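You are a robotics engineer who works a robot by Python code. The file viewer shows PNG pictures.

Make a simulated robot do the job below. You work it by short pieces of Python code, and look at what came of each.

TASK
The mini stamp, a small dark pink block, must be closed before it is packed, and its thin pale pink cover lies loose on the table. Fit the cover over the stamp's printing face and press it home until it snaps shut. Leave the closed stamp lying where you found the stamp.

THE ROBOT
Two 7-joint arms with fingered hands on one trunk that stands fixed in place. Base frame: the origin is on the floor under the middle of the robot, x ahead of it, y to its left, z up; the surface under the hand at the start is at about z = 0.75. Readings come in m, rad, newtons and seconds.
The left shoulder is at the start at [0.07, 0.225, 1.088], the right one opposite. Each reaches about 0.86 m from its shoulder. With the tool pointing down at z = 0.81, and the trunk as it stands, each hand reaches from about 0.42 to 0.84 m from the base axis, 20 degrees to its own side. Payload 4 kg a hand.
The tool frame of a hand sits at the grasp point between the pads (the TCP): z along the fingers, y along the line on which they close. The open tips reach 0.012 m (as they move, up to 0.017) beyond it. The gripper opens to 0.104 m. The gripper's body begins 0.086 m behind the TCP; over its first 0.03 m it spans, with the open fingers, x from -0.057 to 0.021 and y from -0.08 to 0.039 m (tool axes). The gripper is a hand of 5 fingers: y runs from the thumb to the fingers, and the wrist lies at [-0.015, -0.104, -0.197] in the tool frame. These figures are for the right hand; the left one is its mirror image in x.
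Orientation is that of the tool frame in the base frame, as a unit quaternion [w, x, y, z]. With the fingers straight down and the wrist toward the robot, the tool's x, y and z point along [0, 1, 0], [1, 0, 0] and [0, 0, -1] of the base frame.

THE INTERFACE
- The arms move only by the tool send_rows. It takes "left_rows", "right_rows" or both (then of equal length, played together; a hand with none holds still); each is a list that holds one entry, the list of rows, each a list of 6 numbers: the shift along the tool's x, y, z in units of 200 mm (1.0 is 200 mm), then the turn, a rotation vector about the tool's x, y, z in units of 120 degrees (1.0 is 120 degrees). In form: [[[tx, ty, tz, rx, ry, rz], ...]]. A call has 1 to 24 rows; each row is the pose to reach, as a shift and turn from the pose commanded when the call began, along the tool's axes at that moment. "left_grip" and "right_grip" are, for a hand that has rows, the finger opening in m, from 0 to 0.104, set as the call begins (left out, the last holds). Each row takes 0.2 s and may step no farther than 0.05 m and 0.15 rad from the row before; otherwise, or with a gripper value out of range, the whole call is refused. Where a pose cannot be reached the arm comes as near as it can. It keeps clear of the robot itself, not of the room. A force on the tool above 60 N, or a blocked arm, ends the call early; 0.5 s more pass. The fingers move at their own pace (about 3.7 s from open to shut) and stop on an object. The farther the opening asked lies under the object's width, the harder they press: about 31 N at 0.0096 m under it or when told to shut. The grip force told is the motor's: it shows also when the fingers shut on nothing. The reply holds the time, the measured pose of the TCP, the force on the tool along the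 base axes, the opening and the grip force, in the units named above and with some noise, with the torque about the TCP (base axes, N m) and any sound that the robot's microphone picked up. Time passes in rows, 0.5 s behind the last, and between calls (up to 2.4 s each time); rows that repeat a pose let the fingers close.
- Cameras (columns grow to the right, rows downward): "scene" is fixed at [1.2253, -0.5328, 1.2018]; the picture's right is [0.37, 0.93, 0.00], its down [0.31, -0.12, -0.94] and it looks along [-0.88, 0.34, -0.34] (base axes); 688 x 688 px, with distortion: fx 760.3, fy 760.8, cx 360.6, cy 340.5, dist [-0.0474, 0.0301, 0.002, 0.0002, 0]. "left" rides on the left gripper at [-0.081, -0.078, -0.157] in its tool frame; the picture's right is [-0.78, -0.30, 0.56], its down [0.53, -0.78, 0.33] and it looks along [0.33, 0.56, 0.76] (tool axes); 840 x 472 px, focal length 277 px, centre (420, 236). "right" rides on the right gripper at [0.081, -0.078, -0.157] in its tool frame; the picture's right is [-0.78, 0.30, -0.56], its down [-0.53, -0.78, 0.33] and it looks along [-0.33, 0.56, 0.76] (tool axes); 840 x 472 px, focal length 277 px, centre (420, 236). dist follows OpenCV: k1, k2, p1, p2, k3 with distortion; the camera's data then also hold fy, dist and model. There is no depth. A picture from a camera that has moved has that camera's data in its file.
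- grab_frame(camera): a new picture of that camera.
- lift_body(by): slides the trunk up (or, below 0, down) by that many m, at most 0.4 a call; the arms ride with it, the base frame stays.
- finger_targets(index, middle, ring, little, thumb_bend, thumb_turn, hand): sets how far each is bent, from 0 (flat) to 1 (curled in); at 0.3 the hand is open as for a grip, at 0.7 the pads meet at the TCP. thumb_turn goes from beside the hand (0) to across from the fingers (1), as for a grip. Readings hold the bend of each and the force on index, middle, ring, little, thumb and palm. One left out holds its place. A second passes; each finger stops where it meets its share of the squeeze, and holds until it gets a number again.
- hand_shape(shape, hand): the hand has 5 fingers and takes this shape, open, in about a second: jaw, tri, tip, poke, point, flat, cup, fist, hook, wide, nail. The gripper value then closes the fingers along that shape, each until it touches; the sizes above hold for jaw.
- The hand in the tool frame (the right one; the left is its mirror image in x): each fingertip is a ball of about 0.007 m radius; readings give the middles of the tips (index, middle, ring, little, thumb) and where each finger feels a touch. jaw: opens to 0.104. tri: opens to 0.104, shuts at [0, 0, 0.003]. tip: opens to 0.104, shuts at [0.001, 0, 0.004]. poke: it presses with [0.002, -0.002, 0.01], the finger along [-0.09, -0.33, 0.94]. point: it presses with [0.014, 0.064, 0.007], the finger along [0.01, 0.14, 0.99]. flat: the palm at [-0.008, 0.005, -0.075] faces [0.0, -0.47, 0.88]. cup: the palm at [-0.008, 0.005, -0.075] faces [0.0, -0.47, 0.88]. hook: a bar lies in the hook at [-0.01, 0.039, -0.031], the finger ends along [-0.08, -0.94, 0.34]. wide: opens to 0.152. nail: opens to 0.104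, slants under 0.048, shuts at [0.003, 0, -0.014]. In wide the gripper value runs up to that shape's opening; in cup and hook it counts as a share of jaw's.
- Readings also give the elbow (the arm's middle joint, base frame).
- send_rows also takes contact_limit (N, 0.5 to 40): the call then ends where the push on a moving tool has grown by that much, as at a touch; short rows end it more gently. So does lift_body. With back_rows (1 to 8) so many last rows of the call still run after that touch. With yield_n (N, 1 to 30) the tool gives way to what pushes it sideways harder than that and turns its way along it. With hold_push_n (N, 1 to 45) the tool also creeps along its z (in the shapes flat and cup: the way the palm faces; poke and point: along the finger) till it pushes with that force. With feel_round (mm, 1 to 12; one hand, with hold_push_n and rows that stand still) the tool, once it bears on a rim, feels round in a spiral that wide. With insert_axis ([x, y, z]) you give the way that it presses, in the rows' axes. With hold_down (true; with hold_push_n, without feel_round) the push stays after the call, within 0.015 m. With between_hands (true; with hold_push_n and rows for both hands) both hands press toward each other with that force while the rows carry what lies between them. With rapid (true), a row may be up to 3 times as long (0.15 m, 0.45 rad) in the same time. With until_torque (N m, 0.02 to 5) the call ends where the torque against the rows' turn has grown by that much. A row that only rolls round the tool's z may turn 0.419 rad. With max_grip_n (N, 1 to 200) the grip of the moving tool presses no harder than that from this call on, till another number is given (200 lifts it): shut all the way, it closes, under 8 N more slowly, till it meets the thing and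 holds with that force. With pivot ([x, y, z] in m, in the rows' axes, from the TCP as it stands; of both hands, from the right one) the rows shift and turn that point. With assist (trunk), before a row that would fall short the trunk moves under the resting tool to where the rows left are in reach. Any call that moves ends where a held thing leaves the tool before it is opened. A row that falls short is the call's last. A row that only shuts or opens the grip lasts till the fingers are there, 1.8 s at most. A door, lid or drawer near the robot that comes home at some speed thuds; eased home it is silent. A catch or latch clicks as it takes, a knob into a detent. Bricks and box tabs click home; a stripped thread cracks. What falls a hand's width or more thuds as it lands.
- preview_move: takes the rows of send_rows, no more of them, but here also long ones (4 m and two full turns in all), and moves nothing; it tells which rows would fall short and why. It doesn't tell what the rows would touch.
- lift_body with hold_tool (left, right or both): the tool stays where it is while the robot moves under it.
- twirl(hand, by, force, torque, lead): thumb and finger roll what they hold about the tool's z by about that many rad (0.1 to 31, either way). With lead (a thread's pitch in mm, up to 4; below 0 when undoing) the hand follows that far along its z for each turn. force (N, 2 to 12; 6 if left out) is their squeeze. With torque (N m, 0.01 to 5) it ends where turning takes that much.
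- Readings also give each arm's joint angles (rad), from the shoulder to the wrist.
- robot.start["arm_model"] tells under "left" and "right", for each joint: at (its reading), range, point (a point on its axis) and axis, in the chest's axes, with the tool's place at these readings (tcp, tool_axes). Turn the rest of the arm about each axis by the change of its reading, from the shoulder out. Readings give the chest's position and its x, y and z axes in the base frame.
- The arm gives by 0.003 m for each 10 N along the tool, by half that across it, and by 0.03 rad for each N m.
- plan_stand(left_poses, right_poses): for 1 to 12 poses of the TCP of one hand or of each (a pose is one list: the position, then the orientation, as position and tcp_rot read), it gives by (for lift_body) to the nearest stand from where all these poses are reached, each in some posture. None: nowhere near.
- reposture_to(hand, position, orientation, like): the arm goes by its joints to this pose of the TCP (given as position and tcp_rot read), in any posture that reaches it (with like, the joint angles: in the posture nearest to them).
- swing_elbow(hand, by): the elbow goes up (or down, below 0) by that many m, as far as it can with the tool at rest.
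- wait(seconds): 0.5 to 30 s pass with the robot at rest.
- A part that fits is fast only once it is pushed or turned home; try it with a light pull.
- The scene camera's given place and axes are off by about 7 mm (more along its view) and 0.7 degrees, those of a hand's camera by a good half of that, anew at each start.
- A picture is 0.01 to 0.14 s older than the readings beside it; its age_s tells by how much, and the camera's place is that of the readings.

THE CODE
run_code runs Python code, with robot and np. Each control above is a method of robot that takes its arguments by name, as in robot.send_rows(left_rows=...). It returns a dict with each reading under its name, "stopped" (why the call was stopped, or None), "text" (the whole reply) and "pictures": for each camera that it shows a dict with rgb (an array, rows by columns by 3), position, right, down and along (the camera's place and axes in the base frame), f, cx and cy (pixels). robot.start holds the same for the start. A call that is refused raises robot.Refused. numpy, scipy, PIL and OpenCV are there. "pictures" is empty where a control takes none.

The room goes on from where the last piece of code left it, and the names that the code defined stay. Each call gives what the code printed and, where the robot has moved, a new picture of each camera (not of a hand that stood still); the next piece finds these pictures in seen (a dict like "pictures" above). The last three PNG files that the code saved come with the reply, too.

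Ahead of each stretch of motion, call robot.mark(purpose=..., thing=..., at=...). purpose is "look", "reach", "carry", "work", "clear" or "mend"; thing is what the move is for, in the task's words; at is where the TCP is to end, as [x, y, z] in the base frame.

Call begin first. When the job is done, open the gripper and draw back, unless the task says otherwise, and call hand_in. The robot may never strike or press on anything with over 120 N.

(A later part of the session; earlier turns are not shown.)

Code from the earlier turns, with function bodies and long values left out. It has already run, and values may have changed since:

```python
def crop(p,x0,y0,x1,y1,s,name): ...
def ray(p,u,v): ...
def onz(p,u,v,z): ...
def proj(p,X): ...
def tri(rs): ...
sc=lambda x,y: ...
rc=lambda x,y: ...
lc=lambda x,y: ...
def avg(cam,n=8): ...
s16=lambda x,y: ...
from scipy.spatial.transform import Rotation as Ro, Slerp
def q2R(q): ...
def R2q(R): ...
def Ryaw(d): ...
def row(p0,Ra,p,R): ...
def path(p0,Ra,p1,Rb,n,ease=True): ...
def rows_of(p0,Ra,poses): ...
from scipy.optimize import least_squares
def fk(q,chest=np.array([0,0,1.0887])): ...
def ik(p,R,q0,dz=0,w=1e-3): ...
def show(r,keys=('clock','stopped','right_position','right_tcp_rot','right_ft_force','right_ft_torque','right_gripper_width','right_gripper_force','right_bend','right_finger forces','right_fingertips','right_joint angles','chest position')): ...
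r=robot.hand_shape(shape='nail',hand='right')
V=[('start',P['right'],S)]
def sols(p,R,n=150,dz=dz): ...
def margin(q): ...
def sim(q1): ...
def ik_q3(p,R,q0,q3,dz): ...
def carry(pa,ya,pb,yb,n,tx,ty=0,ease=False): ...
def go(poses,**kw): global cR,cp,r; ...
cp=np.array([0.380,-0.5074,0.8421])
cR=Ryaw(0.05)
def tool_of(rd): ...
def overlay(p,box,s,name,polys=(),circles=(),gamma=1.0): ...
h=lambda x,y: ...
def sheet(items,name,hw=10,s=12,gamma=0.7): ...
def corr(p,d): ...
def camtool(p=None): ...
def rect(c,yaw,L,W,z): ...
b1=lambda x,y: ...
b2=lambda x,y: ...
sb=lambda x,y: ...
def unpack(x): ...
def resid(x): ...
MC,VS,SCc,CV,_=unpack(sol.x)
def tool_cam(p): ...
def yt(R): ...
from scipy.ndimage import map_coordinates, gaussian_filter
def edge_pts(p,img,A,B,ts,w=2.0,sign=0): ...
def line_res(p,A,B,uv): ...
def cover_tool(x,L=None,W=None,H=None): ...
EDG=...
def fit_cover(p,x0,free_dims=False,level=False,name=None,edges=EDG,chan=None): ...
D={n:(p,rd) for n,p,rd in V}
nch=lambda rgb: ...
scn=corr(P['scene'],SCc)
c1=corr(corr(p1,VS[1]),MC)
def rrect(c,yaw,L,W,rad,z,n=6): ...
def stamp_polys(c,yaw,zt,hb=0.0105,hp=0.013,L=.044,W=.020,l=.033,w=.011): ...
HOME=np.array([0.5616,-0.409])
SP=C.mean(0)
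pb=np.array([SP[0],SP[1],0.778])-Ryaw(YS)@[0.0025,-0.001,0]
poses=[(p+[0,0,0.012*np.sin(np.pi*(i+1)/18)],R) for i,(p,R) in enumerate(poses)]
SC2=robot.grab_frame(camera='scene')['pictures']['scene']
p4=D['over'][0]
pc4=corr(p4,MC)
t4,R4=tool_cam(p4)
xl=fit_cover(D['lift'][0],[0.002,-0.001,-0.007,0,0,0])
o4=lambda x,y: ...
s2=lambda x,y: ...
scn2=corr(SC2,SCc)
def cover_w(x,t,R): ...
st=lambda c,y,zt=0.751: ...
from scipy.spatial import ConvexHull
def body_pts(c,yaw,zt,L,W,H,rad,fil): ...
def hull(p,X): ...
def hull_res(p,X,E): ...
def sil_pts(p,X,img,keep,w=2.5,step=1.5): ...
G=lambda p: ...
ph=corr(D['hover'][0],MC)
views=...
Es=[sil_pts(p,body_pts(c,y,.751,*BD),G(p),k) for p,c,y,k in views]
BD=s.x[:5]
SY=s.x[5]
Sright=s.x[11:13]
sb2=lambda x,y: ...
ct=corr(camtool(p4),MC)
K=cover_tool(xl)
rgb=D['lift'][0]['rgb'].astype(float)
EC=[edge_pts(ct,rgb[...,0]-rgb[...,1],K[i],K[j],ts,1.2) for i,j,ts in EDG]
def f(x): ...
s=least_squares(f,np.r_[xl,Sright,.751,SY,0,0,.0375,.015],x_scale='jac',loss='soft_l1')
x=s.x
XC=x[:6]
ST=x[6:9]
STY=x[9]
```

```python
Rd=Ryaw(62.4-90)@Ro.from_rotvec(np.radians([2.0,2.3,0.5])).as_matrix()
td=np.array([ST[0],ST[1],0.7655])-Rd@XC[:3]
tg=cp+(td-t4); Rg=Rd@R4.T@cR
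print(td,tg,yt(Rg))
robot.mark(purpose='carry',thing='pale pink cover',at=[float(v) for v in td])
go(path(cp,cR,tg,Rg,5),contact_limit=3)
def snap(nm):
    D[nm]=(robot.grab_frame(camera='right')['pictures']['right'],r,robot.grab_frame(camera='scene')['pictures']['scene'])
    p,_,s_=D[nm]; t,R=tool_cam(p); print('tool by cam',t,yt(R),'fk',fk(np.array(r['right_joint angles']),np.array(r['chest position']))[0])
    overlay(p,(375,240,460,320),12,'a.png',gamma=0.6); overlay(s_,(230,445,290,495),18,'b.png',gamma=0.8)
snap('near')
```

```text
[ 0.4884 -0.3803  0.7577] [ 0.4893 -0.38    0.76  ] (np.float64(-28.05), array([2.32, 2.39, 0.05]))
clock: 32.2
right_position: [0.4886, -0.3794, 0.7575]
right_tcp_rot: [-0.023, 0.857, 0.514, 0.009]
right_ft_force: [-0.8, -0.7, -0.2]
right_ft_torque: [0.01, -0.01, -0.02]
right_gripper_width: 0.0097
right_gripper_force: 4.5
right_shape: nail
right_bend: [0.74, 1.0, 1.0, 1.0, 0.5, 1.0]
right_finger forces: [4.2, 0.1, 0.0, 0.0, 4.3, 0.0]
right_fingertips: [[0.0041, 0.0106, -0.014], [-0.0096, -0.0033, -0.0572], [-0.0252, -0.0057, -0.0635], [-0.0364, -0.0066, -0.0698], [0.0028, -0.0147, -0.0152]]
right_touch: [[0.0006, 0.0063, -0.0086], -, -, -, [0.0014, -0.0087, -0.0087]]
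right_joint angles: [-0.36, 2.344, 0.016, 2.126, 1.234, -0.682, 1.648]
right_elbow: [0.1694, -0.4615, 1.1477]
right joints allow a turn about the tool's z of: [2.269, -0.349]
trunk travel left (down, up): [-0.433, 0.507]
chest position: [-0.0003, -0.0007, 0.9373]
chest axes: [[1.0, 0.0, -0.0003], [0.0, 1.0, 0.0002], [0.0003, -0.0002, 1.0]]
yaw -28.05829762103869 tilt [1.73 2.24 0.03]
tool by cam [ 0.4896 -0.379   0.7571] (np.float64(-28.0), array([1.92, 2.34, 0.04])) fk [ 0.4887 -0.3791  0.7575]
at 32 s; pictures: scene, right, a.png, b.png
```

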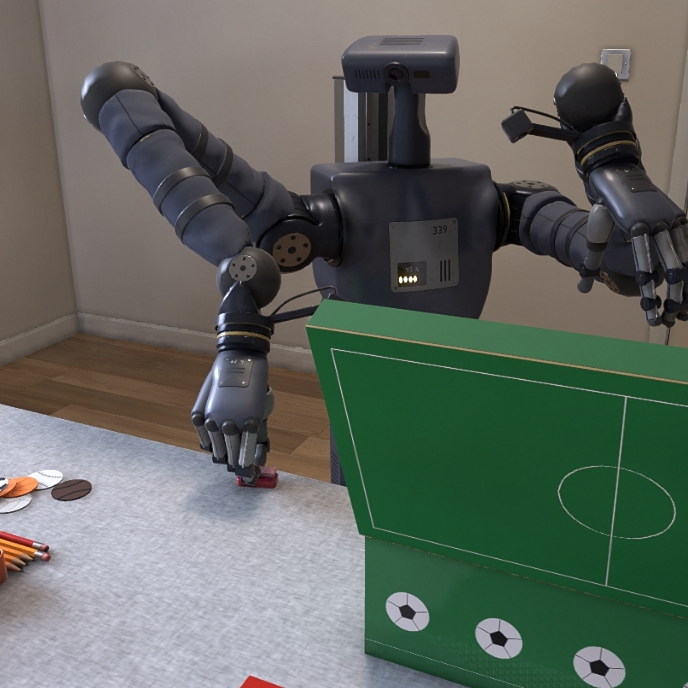

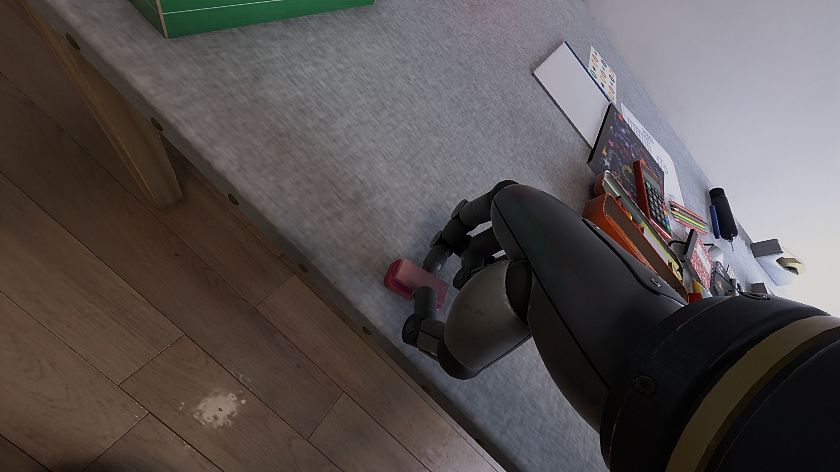

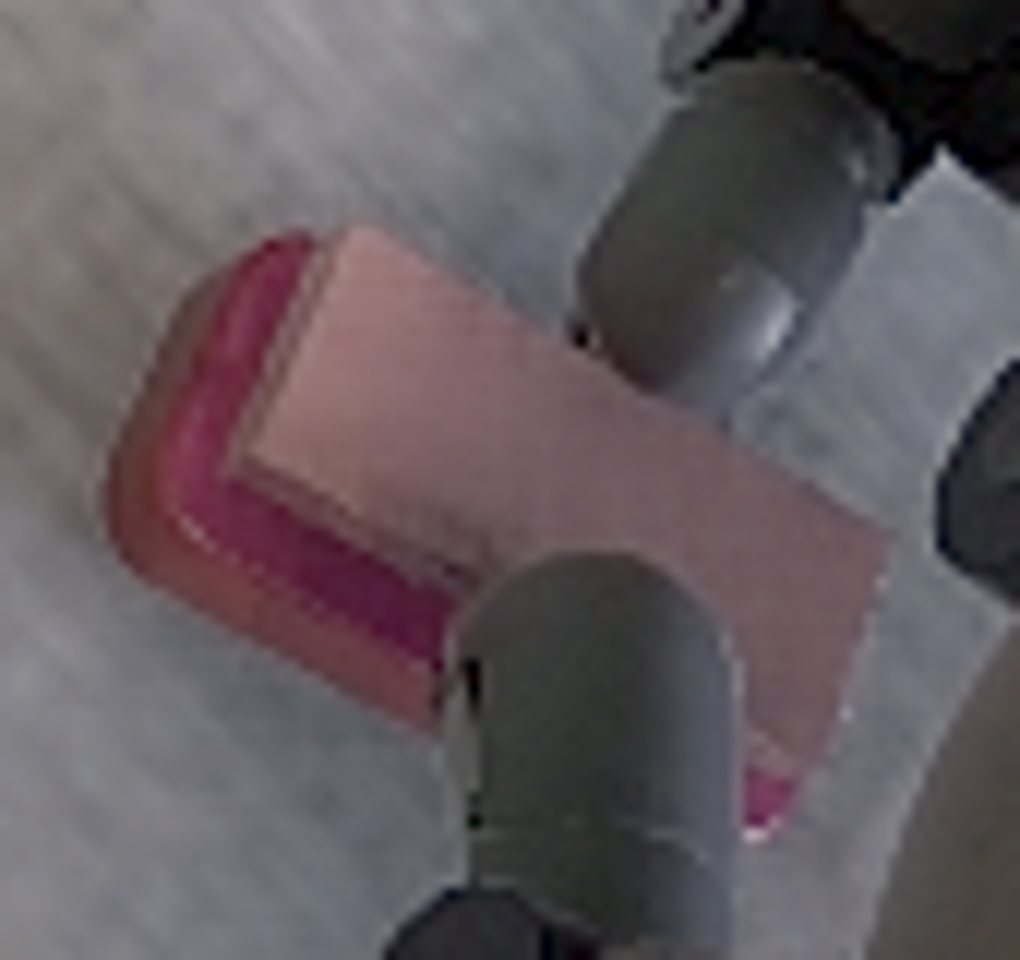

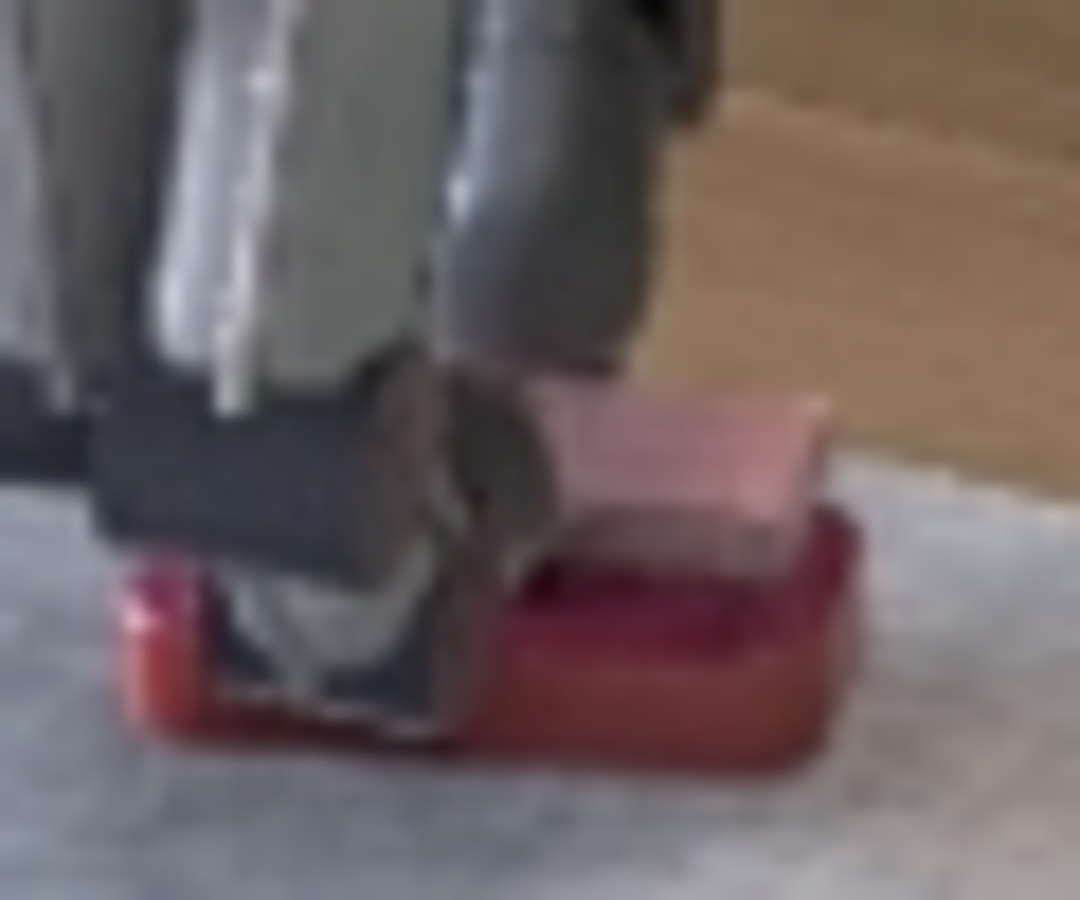

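```python
p5,r5,s5=D['near']; pc5=corr(p5,MC); t5,R5=tool_cam(p5); scn5=corr(s5,SCc)
sb3=lambda x,y:(230+x/18-.5,445+y/18-.5)
keep=lambda a:(a[0]<399 and a[1]<285) or (a[0]<409.5 and a[1]>=285) or (437.5<a[0]<441 and a[1]>305)
E5=sil_pts(pc5,body_pts(ST,STY,ST[2],*BD),G(p5),keep,2.0)
def f(x):
    cx,sp,y,off=x[:6],x[6:9],x[9],x[10:12]; d5=x[14:17]
    sc_=dict(scn2); sc_['cx']+=off[0]; sc_['cy']+=off[1]
    B=body_pts(sp,y,sp[2],*BD); K=cover_tool(cx,x[12],x[13]); Kw=K@R4.T+t4; K5=K@R5.T+t5+d5
    o=[line_res(ct,K[i],K[j],e)/.4 for (i,j,_),e in zip(EDG,EC)]+[hull_res(pc4,B,Es[2])/.5,hull_res(sc_,B,Es[1])/.5,hull_res(pc5,B-d5,E5)/.5]
    o+=[line_res(sc_,Kw[2],Kw[3],np.array([sb2(620,210),sb2(800,228)]))/.3,line_res(sc_,Kw[4],Kw[5],np.array([sb2(530,364),sb2(745,392)]))/.3,line_res(sc_,Kw[4],Kw[7],np.array([sb2(768,385),sb2(818,285)]))/.3]
    o+=[line_res(sc_,K5[2],K5[3],np.array([sb3(560,375),sb3(800,394)]))/.3,line_res(sc_,K5[4],K5[5],np.array([sb3(560,560),sb3(750,580)]))/.3,line_res(sc_,K5[4],K5[7],np.array([sb3(783,570),sb3(812,508)]))/.3]
    o+=[[(sp[2]-0.7504)/.0008,(x[12]-.0373)/.0003,(x[13]-.015)/.0002,(cx[2]+.007)/.0007,(y-SY)/.4],d5/.0008]
    return np.concatenate(o)
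s=least_squares(f,np.r_[x[:14],0,0,0],x_scale='jac',loss='soft_l1'); x5=s.x
print(x5,s.fun[-20:].round(1))
XC=x5[:6]; ST5=x5[6:9]; cw=R5@XC[:3]+t5+x5[14:17]; Rcov=R5@Ro.from_rotvec(np.radians(XC[3:])).as_matrix()
Rs=Ryaw(x5[9]-90); err=Rs.T@(ST5-cw); print('stamp minus cover, stamp axes',err,'cover yaw/tilt',yt(Rcov),'stamp yaw',x5[9]-90)
K5=cover_tool(XC,*x5[12:14])@R5.T+t5
stp=lambda c,y:[(rrect(c,y,.0335,.011,.0015,c[2]+.0125),'lime'),(rrect(c,y,BD[0]-.0012,BD[1]-.0012,.0043,c[2]+BD[2]-.0006),'cyan'),(rrect(c,y,BD[0]-.0012,BD[1]-.0012,.0043,c[2]+.0006),'yellow')]
overlay(pc5,(375,240,460,320),12,'a.png',polys=stp(ST5-x5[14:17],x5[9])+[(K5[:4],'white'),(K5[4:],'white')],gamma=.6)
sc_=dict(scn5); sc_['cx']+=x5[10]; sc_['cy']+=x5[11]
overlay(sc_,(230,445,290,495),18,'b.png',polys=stp(ST5,x5[9])+[(K5[:4]+x5[14:17],'white'),(K5[4:]+x5[14:17],'white')],gamma=.8)
```

```text
[ 0.0031 -0.0015 -0.0075 -1.6221 -3.4071 -0.4099  0.4887 -0.3773  0.7498
 62.3172  0.5873 -0.5738  0.0371  0.0149 -0.0006 -0.0008 -0.    ] [ 0.4 -0.   0.9  0.3 -1.  -0.4 -0.6 -0.6 -0.4 -1.3  1.3  1.7 -0.8 -0.7
 -0.3 -0.6 -0.8 -0.7 -1.  -0. ]
stamp minus cover, stamp axes [-0.0007 -0.0003  0.0149] cover yaw/tilt (np.float64(-27.61), array([ 0.29, -1.06, -0.  ])) stamp yaw -27.68284367852136
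at 32 s; pictures: a.png, b.png
```

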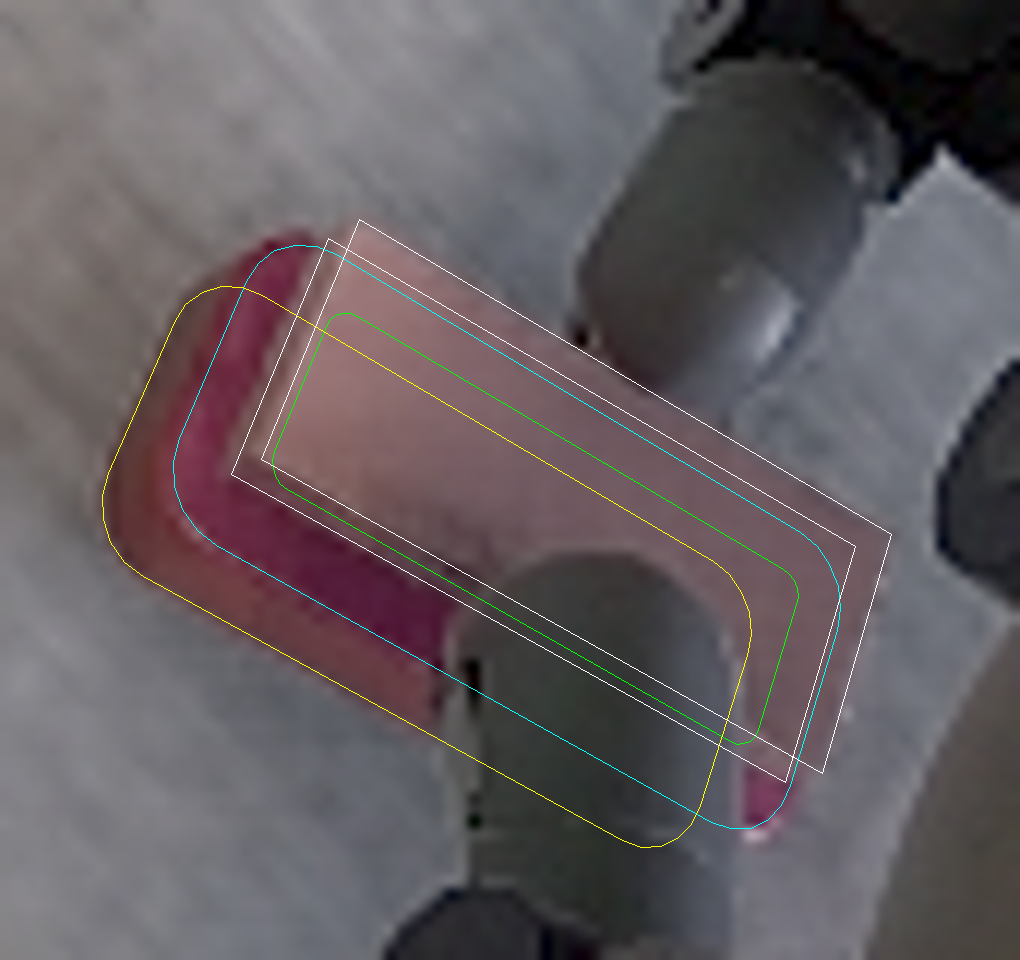

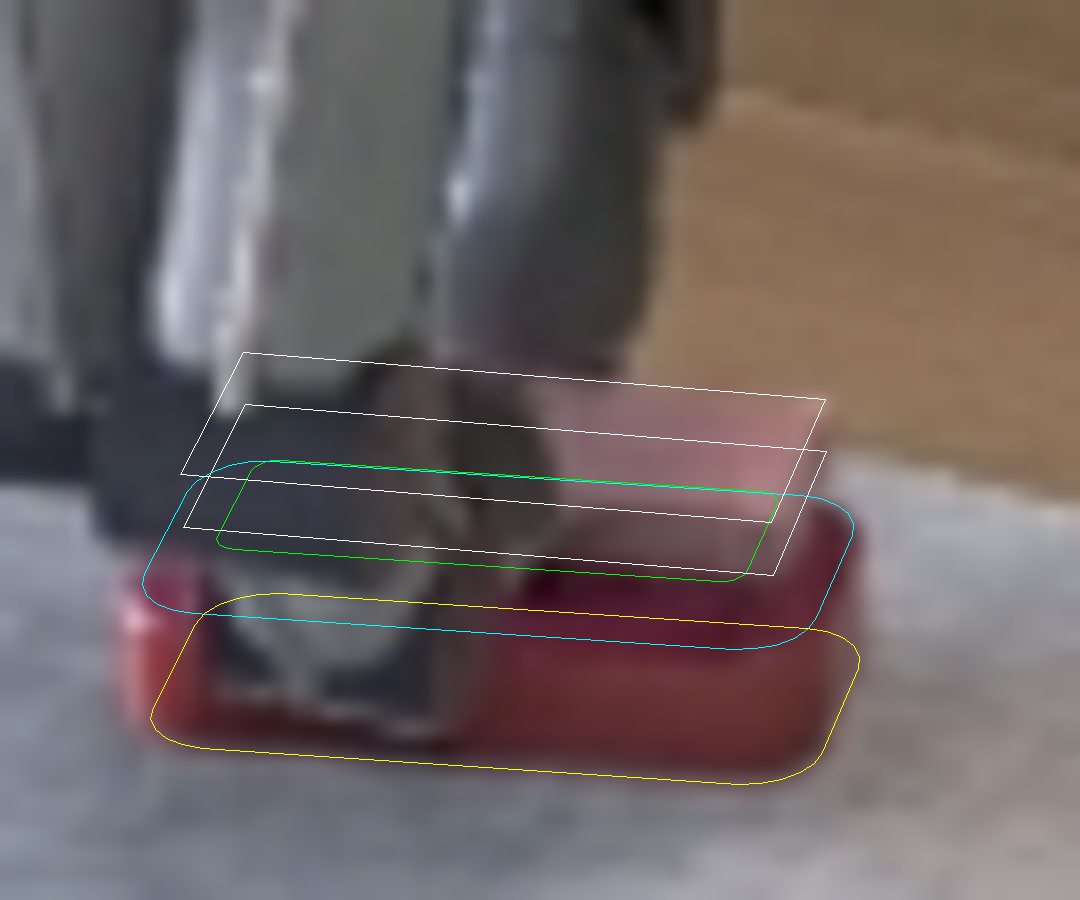

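```python
dl=Rs@[-0.0009,-0.0003,0]
robot.mark(purpose='carry',thing='pale pink cover',at=[0.4882,-0.380,0.7525])
c0_,R0_=cp.copy(),cR.copy()
go([(cp+dl+[0,0,-z],cR) for z in (0.0005,0.0012,0.002,0.003,0.004,0.005,0.006,0.007)],contact_limit=3)
snap('seat')
```

```text
clock: 34.3
right_position: [0.4894, -0.3803, 0.7542]
right_tcp_rot: [-0.028, 0.857, 0.514, 0.007]
right_ft_force: [-1.2, 0.2, 1.1]
right_ft_torque: [0.04, -0.01, 0.02]
right_gripper_width: 0.0098
right_gripper_force: 4.9
right_shape: nail
right_bend: [0.74, 1.0, 1.0, 1.0, 0.5, 1.0]
right_finger forces: [4.8, 0.0, 0.1, 0.0, 5.7, 0.0]
right_fingertips: [[0.0041, 0.0106, -0.014], [-0.0096, -0.0033, -0.0572], [-0.0252, -0.0057, -0.0635], [-0.0364, -0.0066, -0.0698], [0.0028, -0.0147, -0.0152]]
right_touch: [[0.0, 0.0061, -0.0077], -, -, -, [0.0008, -0.0094, -0.009]]
right_joint angles: [-0.375, 2.288, 0.049, 2.121, 1.227, -0.73, 1.616]
right_elbow: [0.167, -0.473, 1.1331]
right joints allow a turn about the tool's z of: [2.269, -0.524]
trunk travel left (down, up): [-0.434, 0.506]
chest position: [-0.0005, -0.0006, 0.9382]
chest axes: [[1.0, 0.0, 0.0], [0.0, 1.0, 0.0001], [0.0, -0.0001, 1.0]]
stopped in row 8 (right hand): the force on the tool changed by as much as was asked; the commanded pose now lies on the row's line, as far along as the tool got
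yaw -28.04436041169321 tilt [2.34 2.34 0.05]
tool by cam [ 0.4886 -0.3804  0.7527] (np.float64(-28.04), array([2.28, 2.31, 0.05])) fk [ 0.4876 -0.3803  0.7533]
at 34 s; pictures: scene, right, a.png, b.png
```

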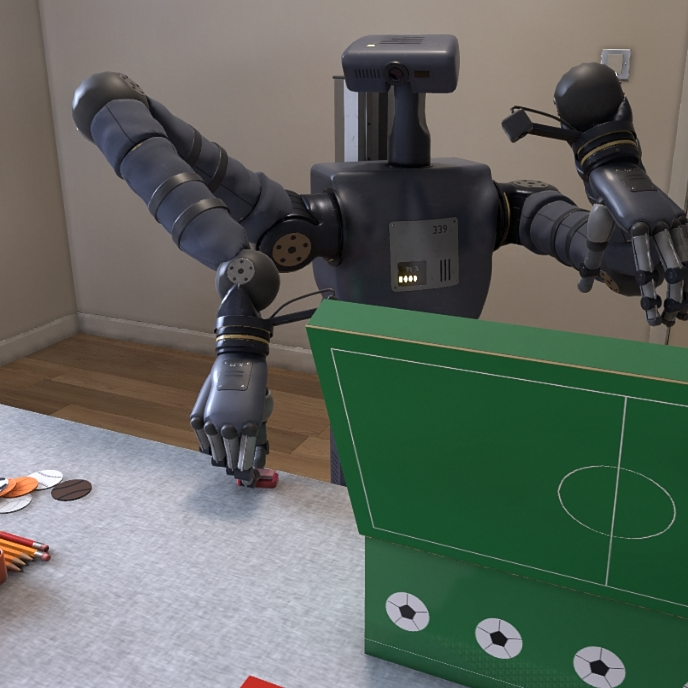

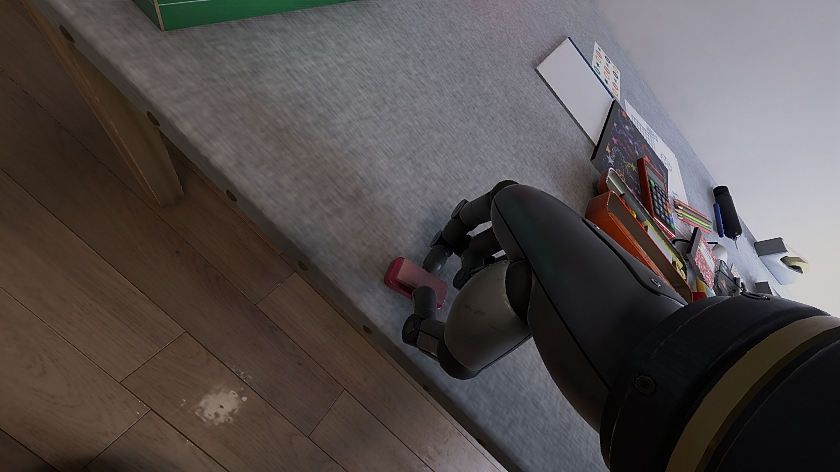

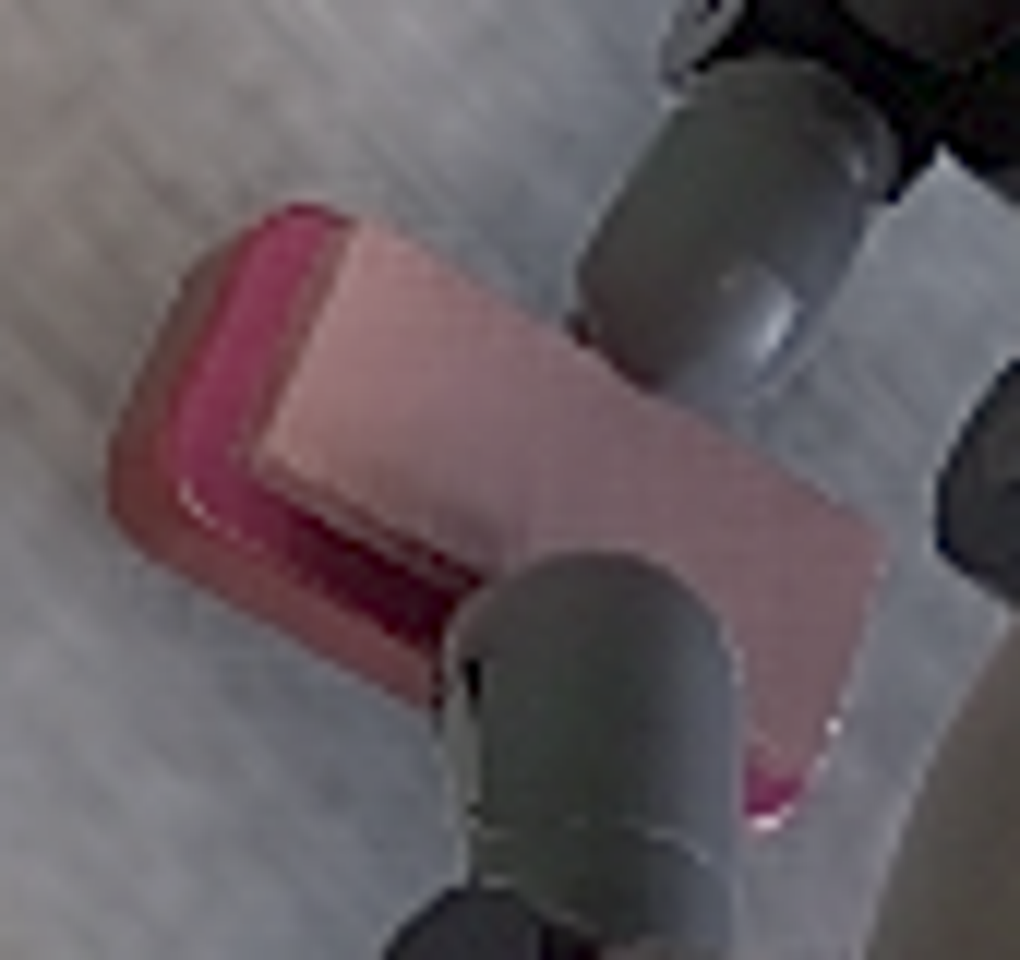

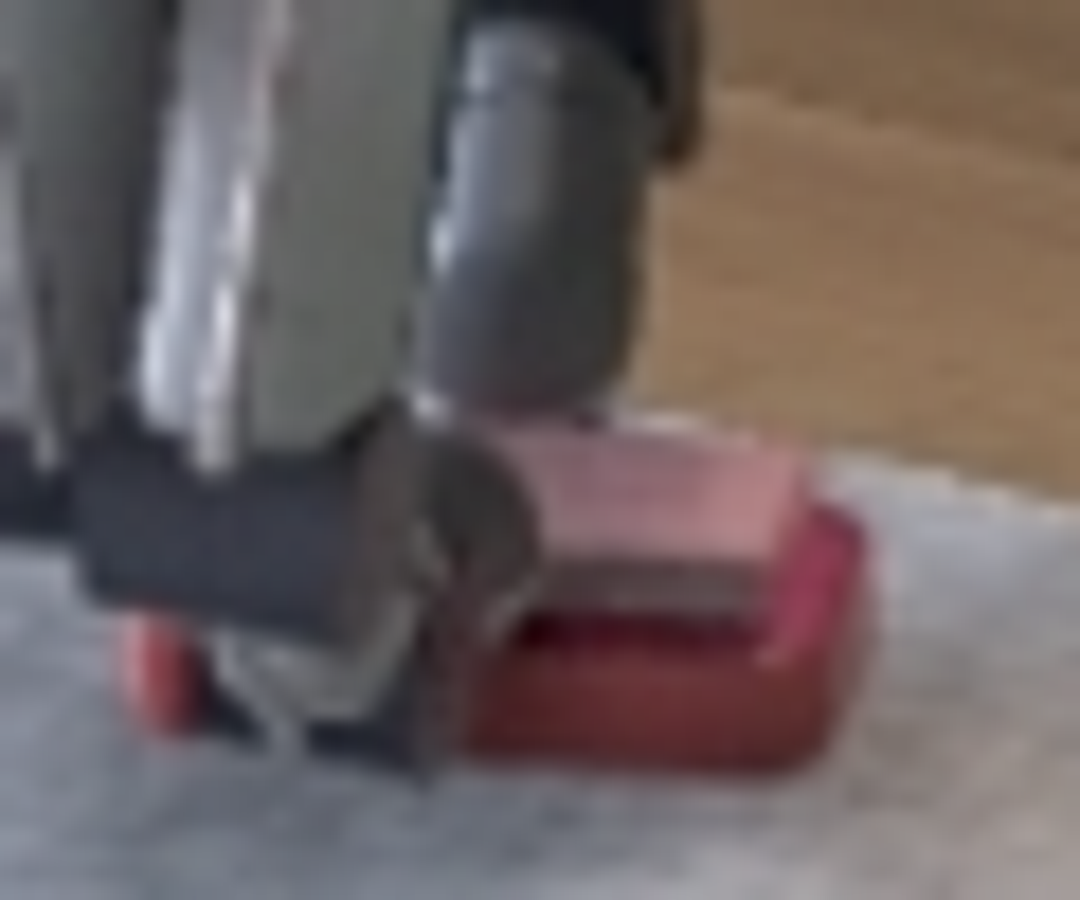

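```python
CL,CW=x5[12:14]
def relfit(nm,spts):
    p,rd,s_=D[nm]; pc=corr(p,MC); t,R=tool_cam(p); rgb=p['rgb'].astype(float)
    E=sil_pts(pc,body_pts(ST5,STY,ST5[2],*BD),G(p),keep,2.5)
    K=cover_tool(XC); eds=[(0,1,np.r_[np.linspace(.15,.33,6),np.linspace(.76,.95,6)]),(1,2,np.linspace(.15,.7,8)),(7,6,np.r_[np.linspace(.04,.2,5),.93]),(4,7,np.linspace(.15,.85,10))]
    Ec=[edge_pts(ct,rgb[...,0]-rgb[...,1] if n<2 else rgb[...,1],K[i],K[j],ts,1.5) for n,(i,j,ts) in enumerate(eds)]
    sc_=dict(scn5); sc_['cx']+=x5[10]-.3; sc_['cy']+=x5[11]; sc_['rgb']=s_['rgb']
    def f(x):
        K=cover_tool(x[:6]); d=x[6:9]; Kw=K@R.T+t+d
        o=[line_res(ct,K[i],K[j],e)/.4 for (i,j,_),e in zip(eds,Ec)]+[hull_res(pc,body_pts(ST5,x[9],ST5[2],*BD)-d,E)/.5]
        o+=[line_res(sc_,Kw[i],Kw[j],np.array([sb3(*q) for q in qs]))/.3 for (i,j),qs in zip(((2,3),(0,1),(4,5),(4,7)),spts)]
        return np.concatenate(o+[d/.0008,[(x[2]-XC[2])/.0004,(x[9]-STY)/.5]])
    s=least_squares(f,np.r_[XC,0,0,0,STY],x_scale='jac',loss='soft_l1'); x=s.x
    print(x,'stamp minus cover',Rs.T@(ST5-(R@x[:3]+t+x[6:9])),yt(R@Ro.from_rotvec(np.radians(x[3:6])).as_matrix()))
    Kw=cover_tool(x[:6])@R.T+t
    overlay(pc,(375,240,460,320),12,'a.png',polys=stp(ST5-x[6:9],x[9])+[(Kw[:4],'white'),(Kw[4:],'white')],gamma=.6)
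    overlay(sc_,(230,445,290,495),18,'b.png',polys=stp(ST5,x[9])+[(Kw[:4]+x[6:9],'white'),(Kw[4:]+x[6:9],'white')],gamma=.8)
relfit('seat',[[(560,428),(780,445)],[(580,548),(740,562)],[(580,612),(740,624)],[(770,615),(805,520)]])
```

```text
[ 0.0024 -0.0011 -0.0073 -3.4894 -0.0315 -1.2195 -0.0001 -0.0008  0.0006
 62.2883] stamp minus cover [ 0.0015 -0.0008  0.0109] (np.float64(-26.96), array([-1.26,  2.29, -0.03]))
at 34 s; pictures: a.png, b.png
```

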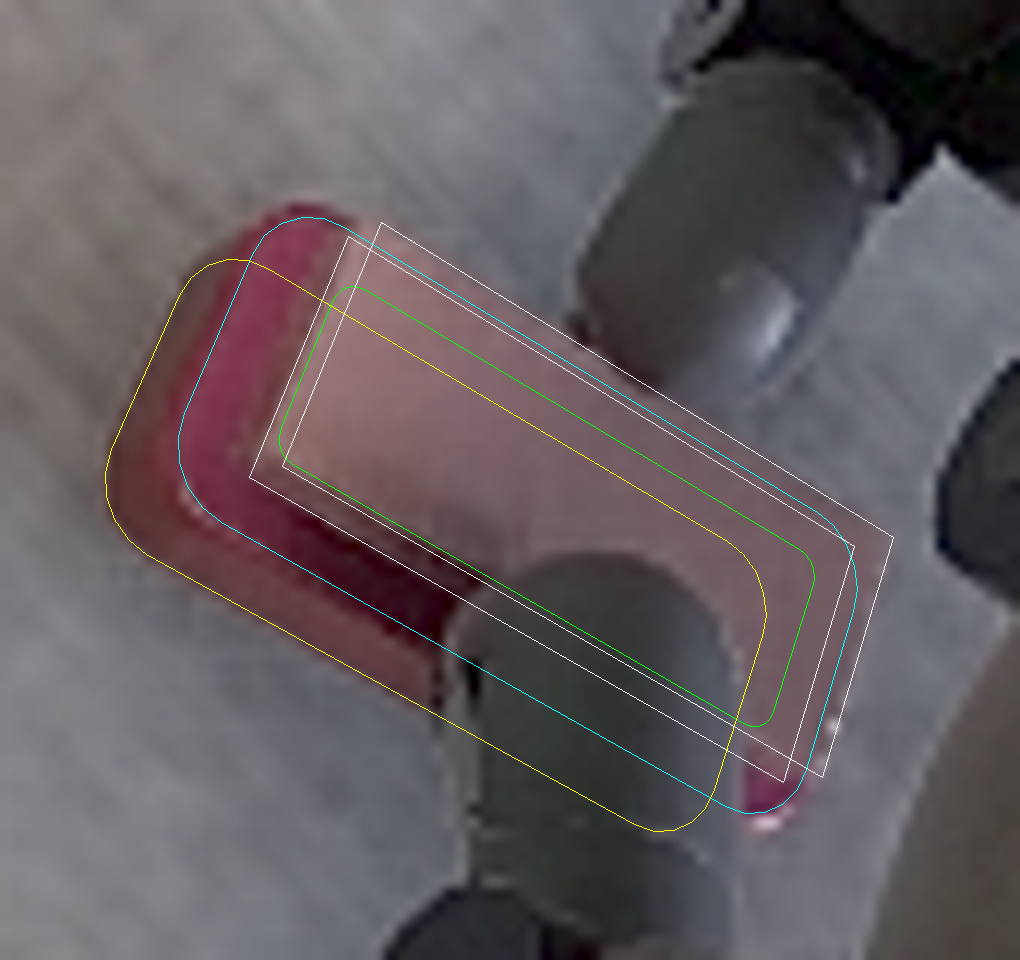

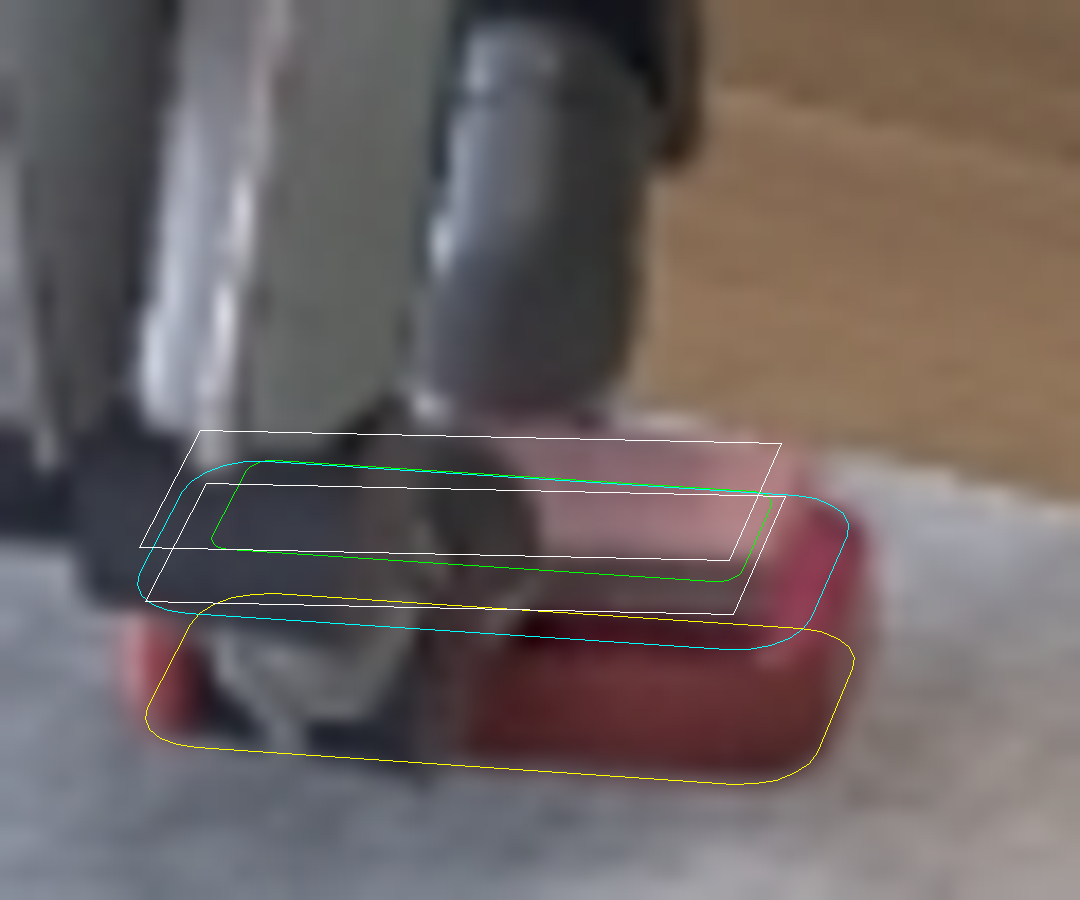

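```python
robot.mark(purpose='work',thing='press the cover home on the stamp',at=[0.4884,-0.3803,0.752])
ax=[float(v) for v in cR.T@[0,0,-1.]]
try:
    go([(cp,cR)]*8,hold_push_n=12,max_grip_n=9,insert_axis=ax)
except robot.Refused as e:
    print('refused',e); go([(cp,cR)]*8,hold_push_n=12,max_grip_n=9)
snap('press')
```

```text
clock: 36.2
right_position: [0.4886, -0.3797, 0.7527]
right_tcp_rot: [-0.026, 0.857, 0.514, 0.009]
right_ft_force: [0.0, -0.2, 12.2]
right_mean force: [-0.26, -0.09, 9.71]
right_ft_torque: [0.04, 0.01, -0.01]
right_gripper_width: 0.0116
right_gripper_force: 9.5
right_shape: nail
right_bend: [0.74, 1.0, 1.0, 1.0, 0.5, 1.0]
right_finger forces: [11.6, 0.0, 0.0, 0.1, 13.9, 0.0]
right_fingertips: [[0.0026, 0.0124, -0.0133], [-0.0092, -0.0017, -0.0573], [-0.0255, -0.0056, -0.0645], [-0.0366, -0.0062, -0.0708], [0.0026, -0.0131, -0.0159]]
right_touch: [[-0.0014, 0.0059, -0.0084], -, -, -, [-0.0005, -0.0078, -0.0101]]
right_joint angles: [-0.386, 2.281, 0.052, 2.121, 1.204, -0.73, 1.632]
right_elbow: [0.169, -0.472, 1.1296]
right joints allow a turn about the tool's z of: [2.269, -0.524]
trunk travel left (down, up): [-0.434, 0.506]
chest position: [-0.0011, 0.0008, 0.9383]
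chest axes: [[1.0, 0.0, 0.001], [0.0, 1.0, -0.0008], [-0.001, 0.0008, 1.0]]
heard: snap
yaw -28.049398854665615 tilt [2.02 2.42 0.04]
tool by cam [ 0.4889 -0.3791  0.752 ] (np.float64(-27.95), array([2.02, 2.51, 0.04])) fk [ 0.488  -0.3792  0.7501]
at 36 s; pictures: scene, a.png, b.png
```

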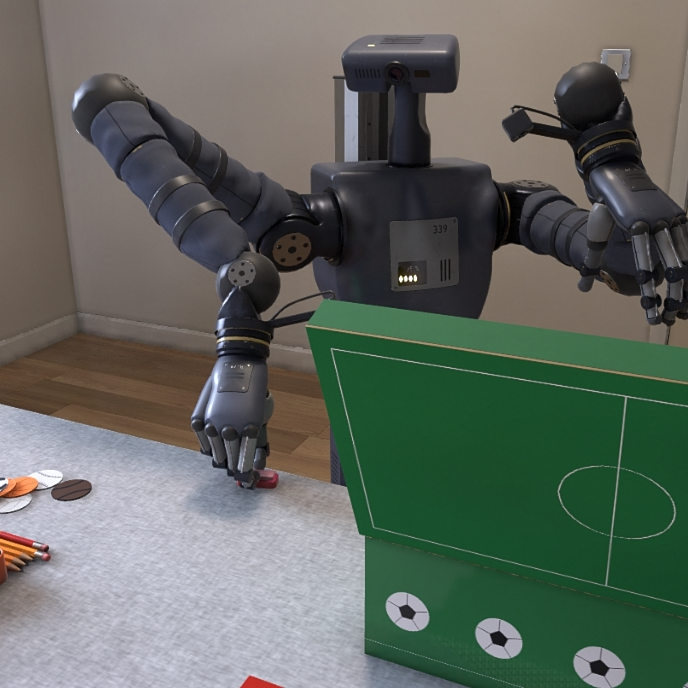

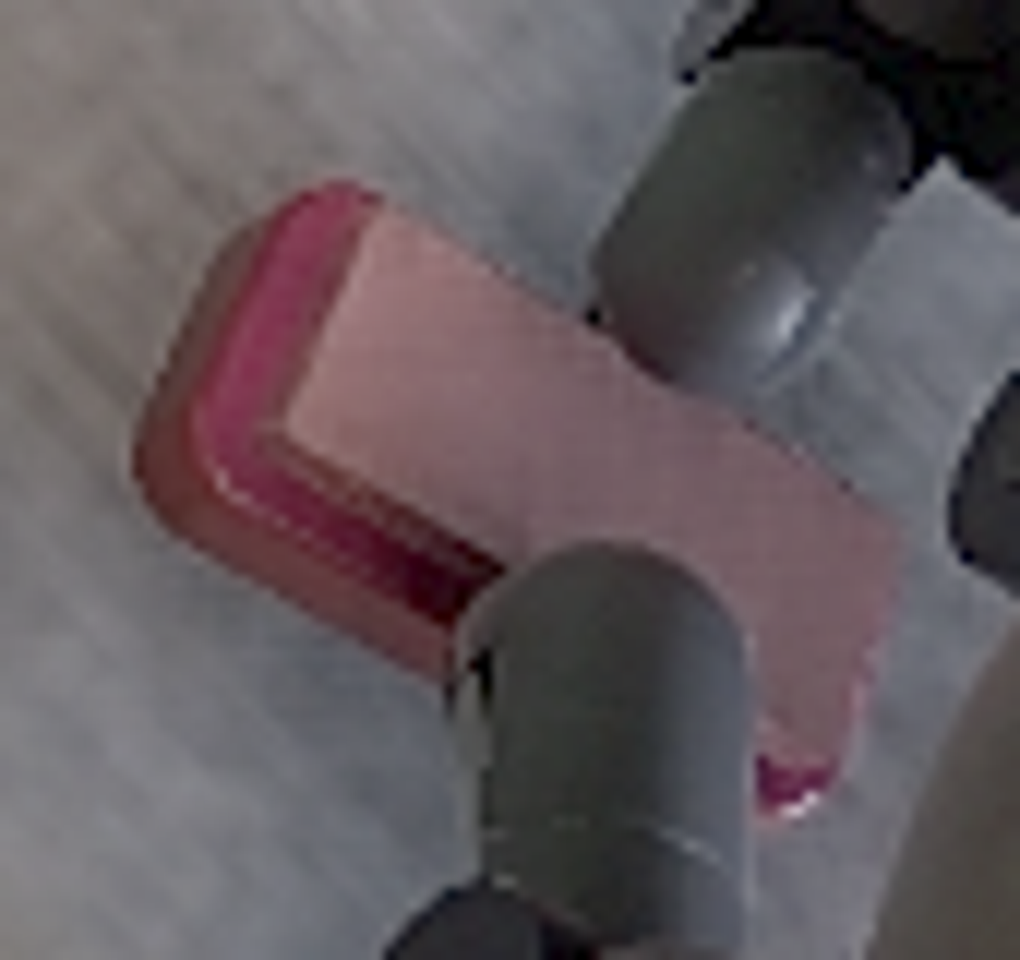

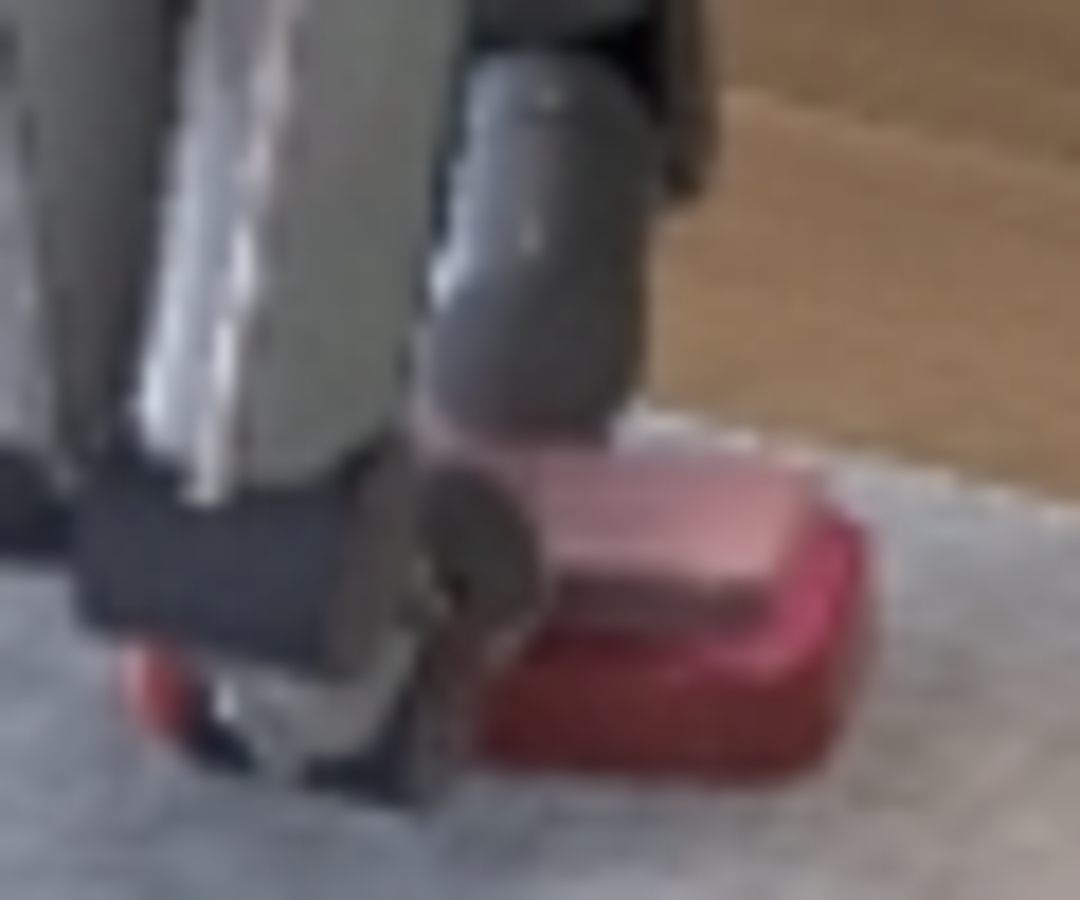

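```python
robot.mark(purpose='work',thing='light pull on the cover',at=[0.4886,-0.3797,0.766])
PRESS=cp.copy()
go([(cp+[0,0,z],cR) for z in (0.002,0.005,0.009,0.013,0.016)])
snap('pull')
overlay(D['pull'][2],(225,435,295,500),15,'b.png',gamma=0.8)
```

```text
clock: 37.5
right_position: [0.487, -0.3806, 0.7622]
right_tcp_rot: [-0.027, 0.857, 0.515, 0.007]
right_ft_force: [0.2, 0.5, -0.6]
right_ft_torque: [0.03, 0.01, 0.0]
right_gripper_width: 0.0102
right_gripper_force: 9.2
right_shape: nail
right_bend: [0.74, 1.0, 1.0, 1.0, 0.5, 1.0]
right_finger forces: [7.3, 0.0, 0.1, 0.1, 8.0, 0.0]
right_fingertips: [[0.0029, 0.0106, -0.0135], [-0.0092, -0.0017, -0.0573], [-0.0255, -0.0056, -0.0645], [-0.0366, -0.0062, -0.0708], [0.003, -0.0145, -0.0144]]
right_touch: [[-0.0008, 0.0065, -0.0086], -, -, -, [0.0014, -0.0095, -0.0088]]
right_joint angles: [-0.351, 2.292, 0.045, 2.121, 1.258, -0.735, 1.588]
right_elbow: [0.165, -0.4724, 1.1368]
right joints allow a turn about the tool's z of: [2.269, -0.524]
trunk travel left (down, up): [-0.434, 0.506]
chest position: [-0.0005, 0.0012, 0.9386]
chest axes: [[1.0, -0.0001, -0.0001], [0.0001, 1.0, 0.0002], [0.0001, -0.0002, 1.0]]
yaw -27.949282808150546 tilt [2.24 2.28 0.04]
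tool by cam [ 0.4871 -0.3807  0.7619] (np.float64(-27.99), array([2.33, 2.3 , 0.05])) fk [ 0.487  -0.379   0.7611]
at 38 s; pictures: scene, right, a.png, b.png
```

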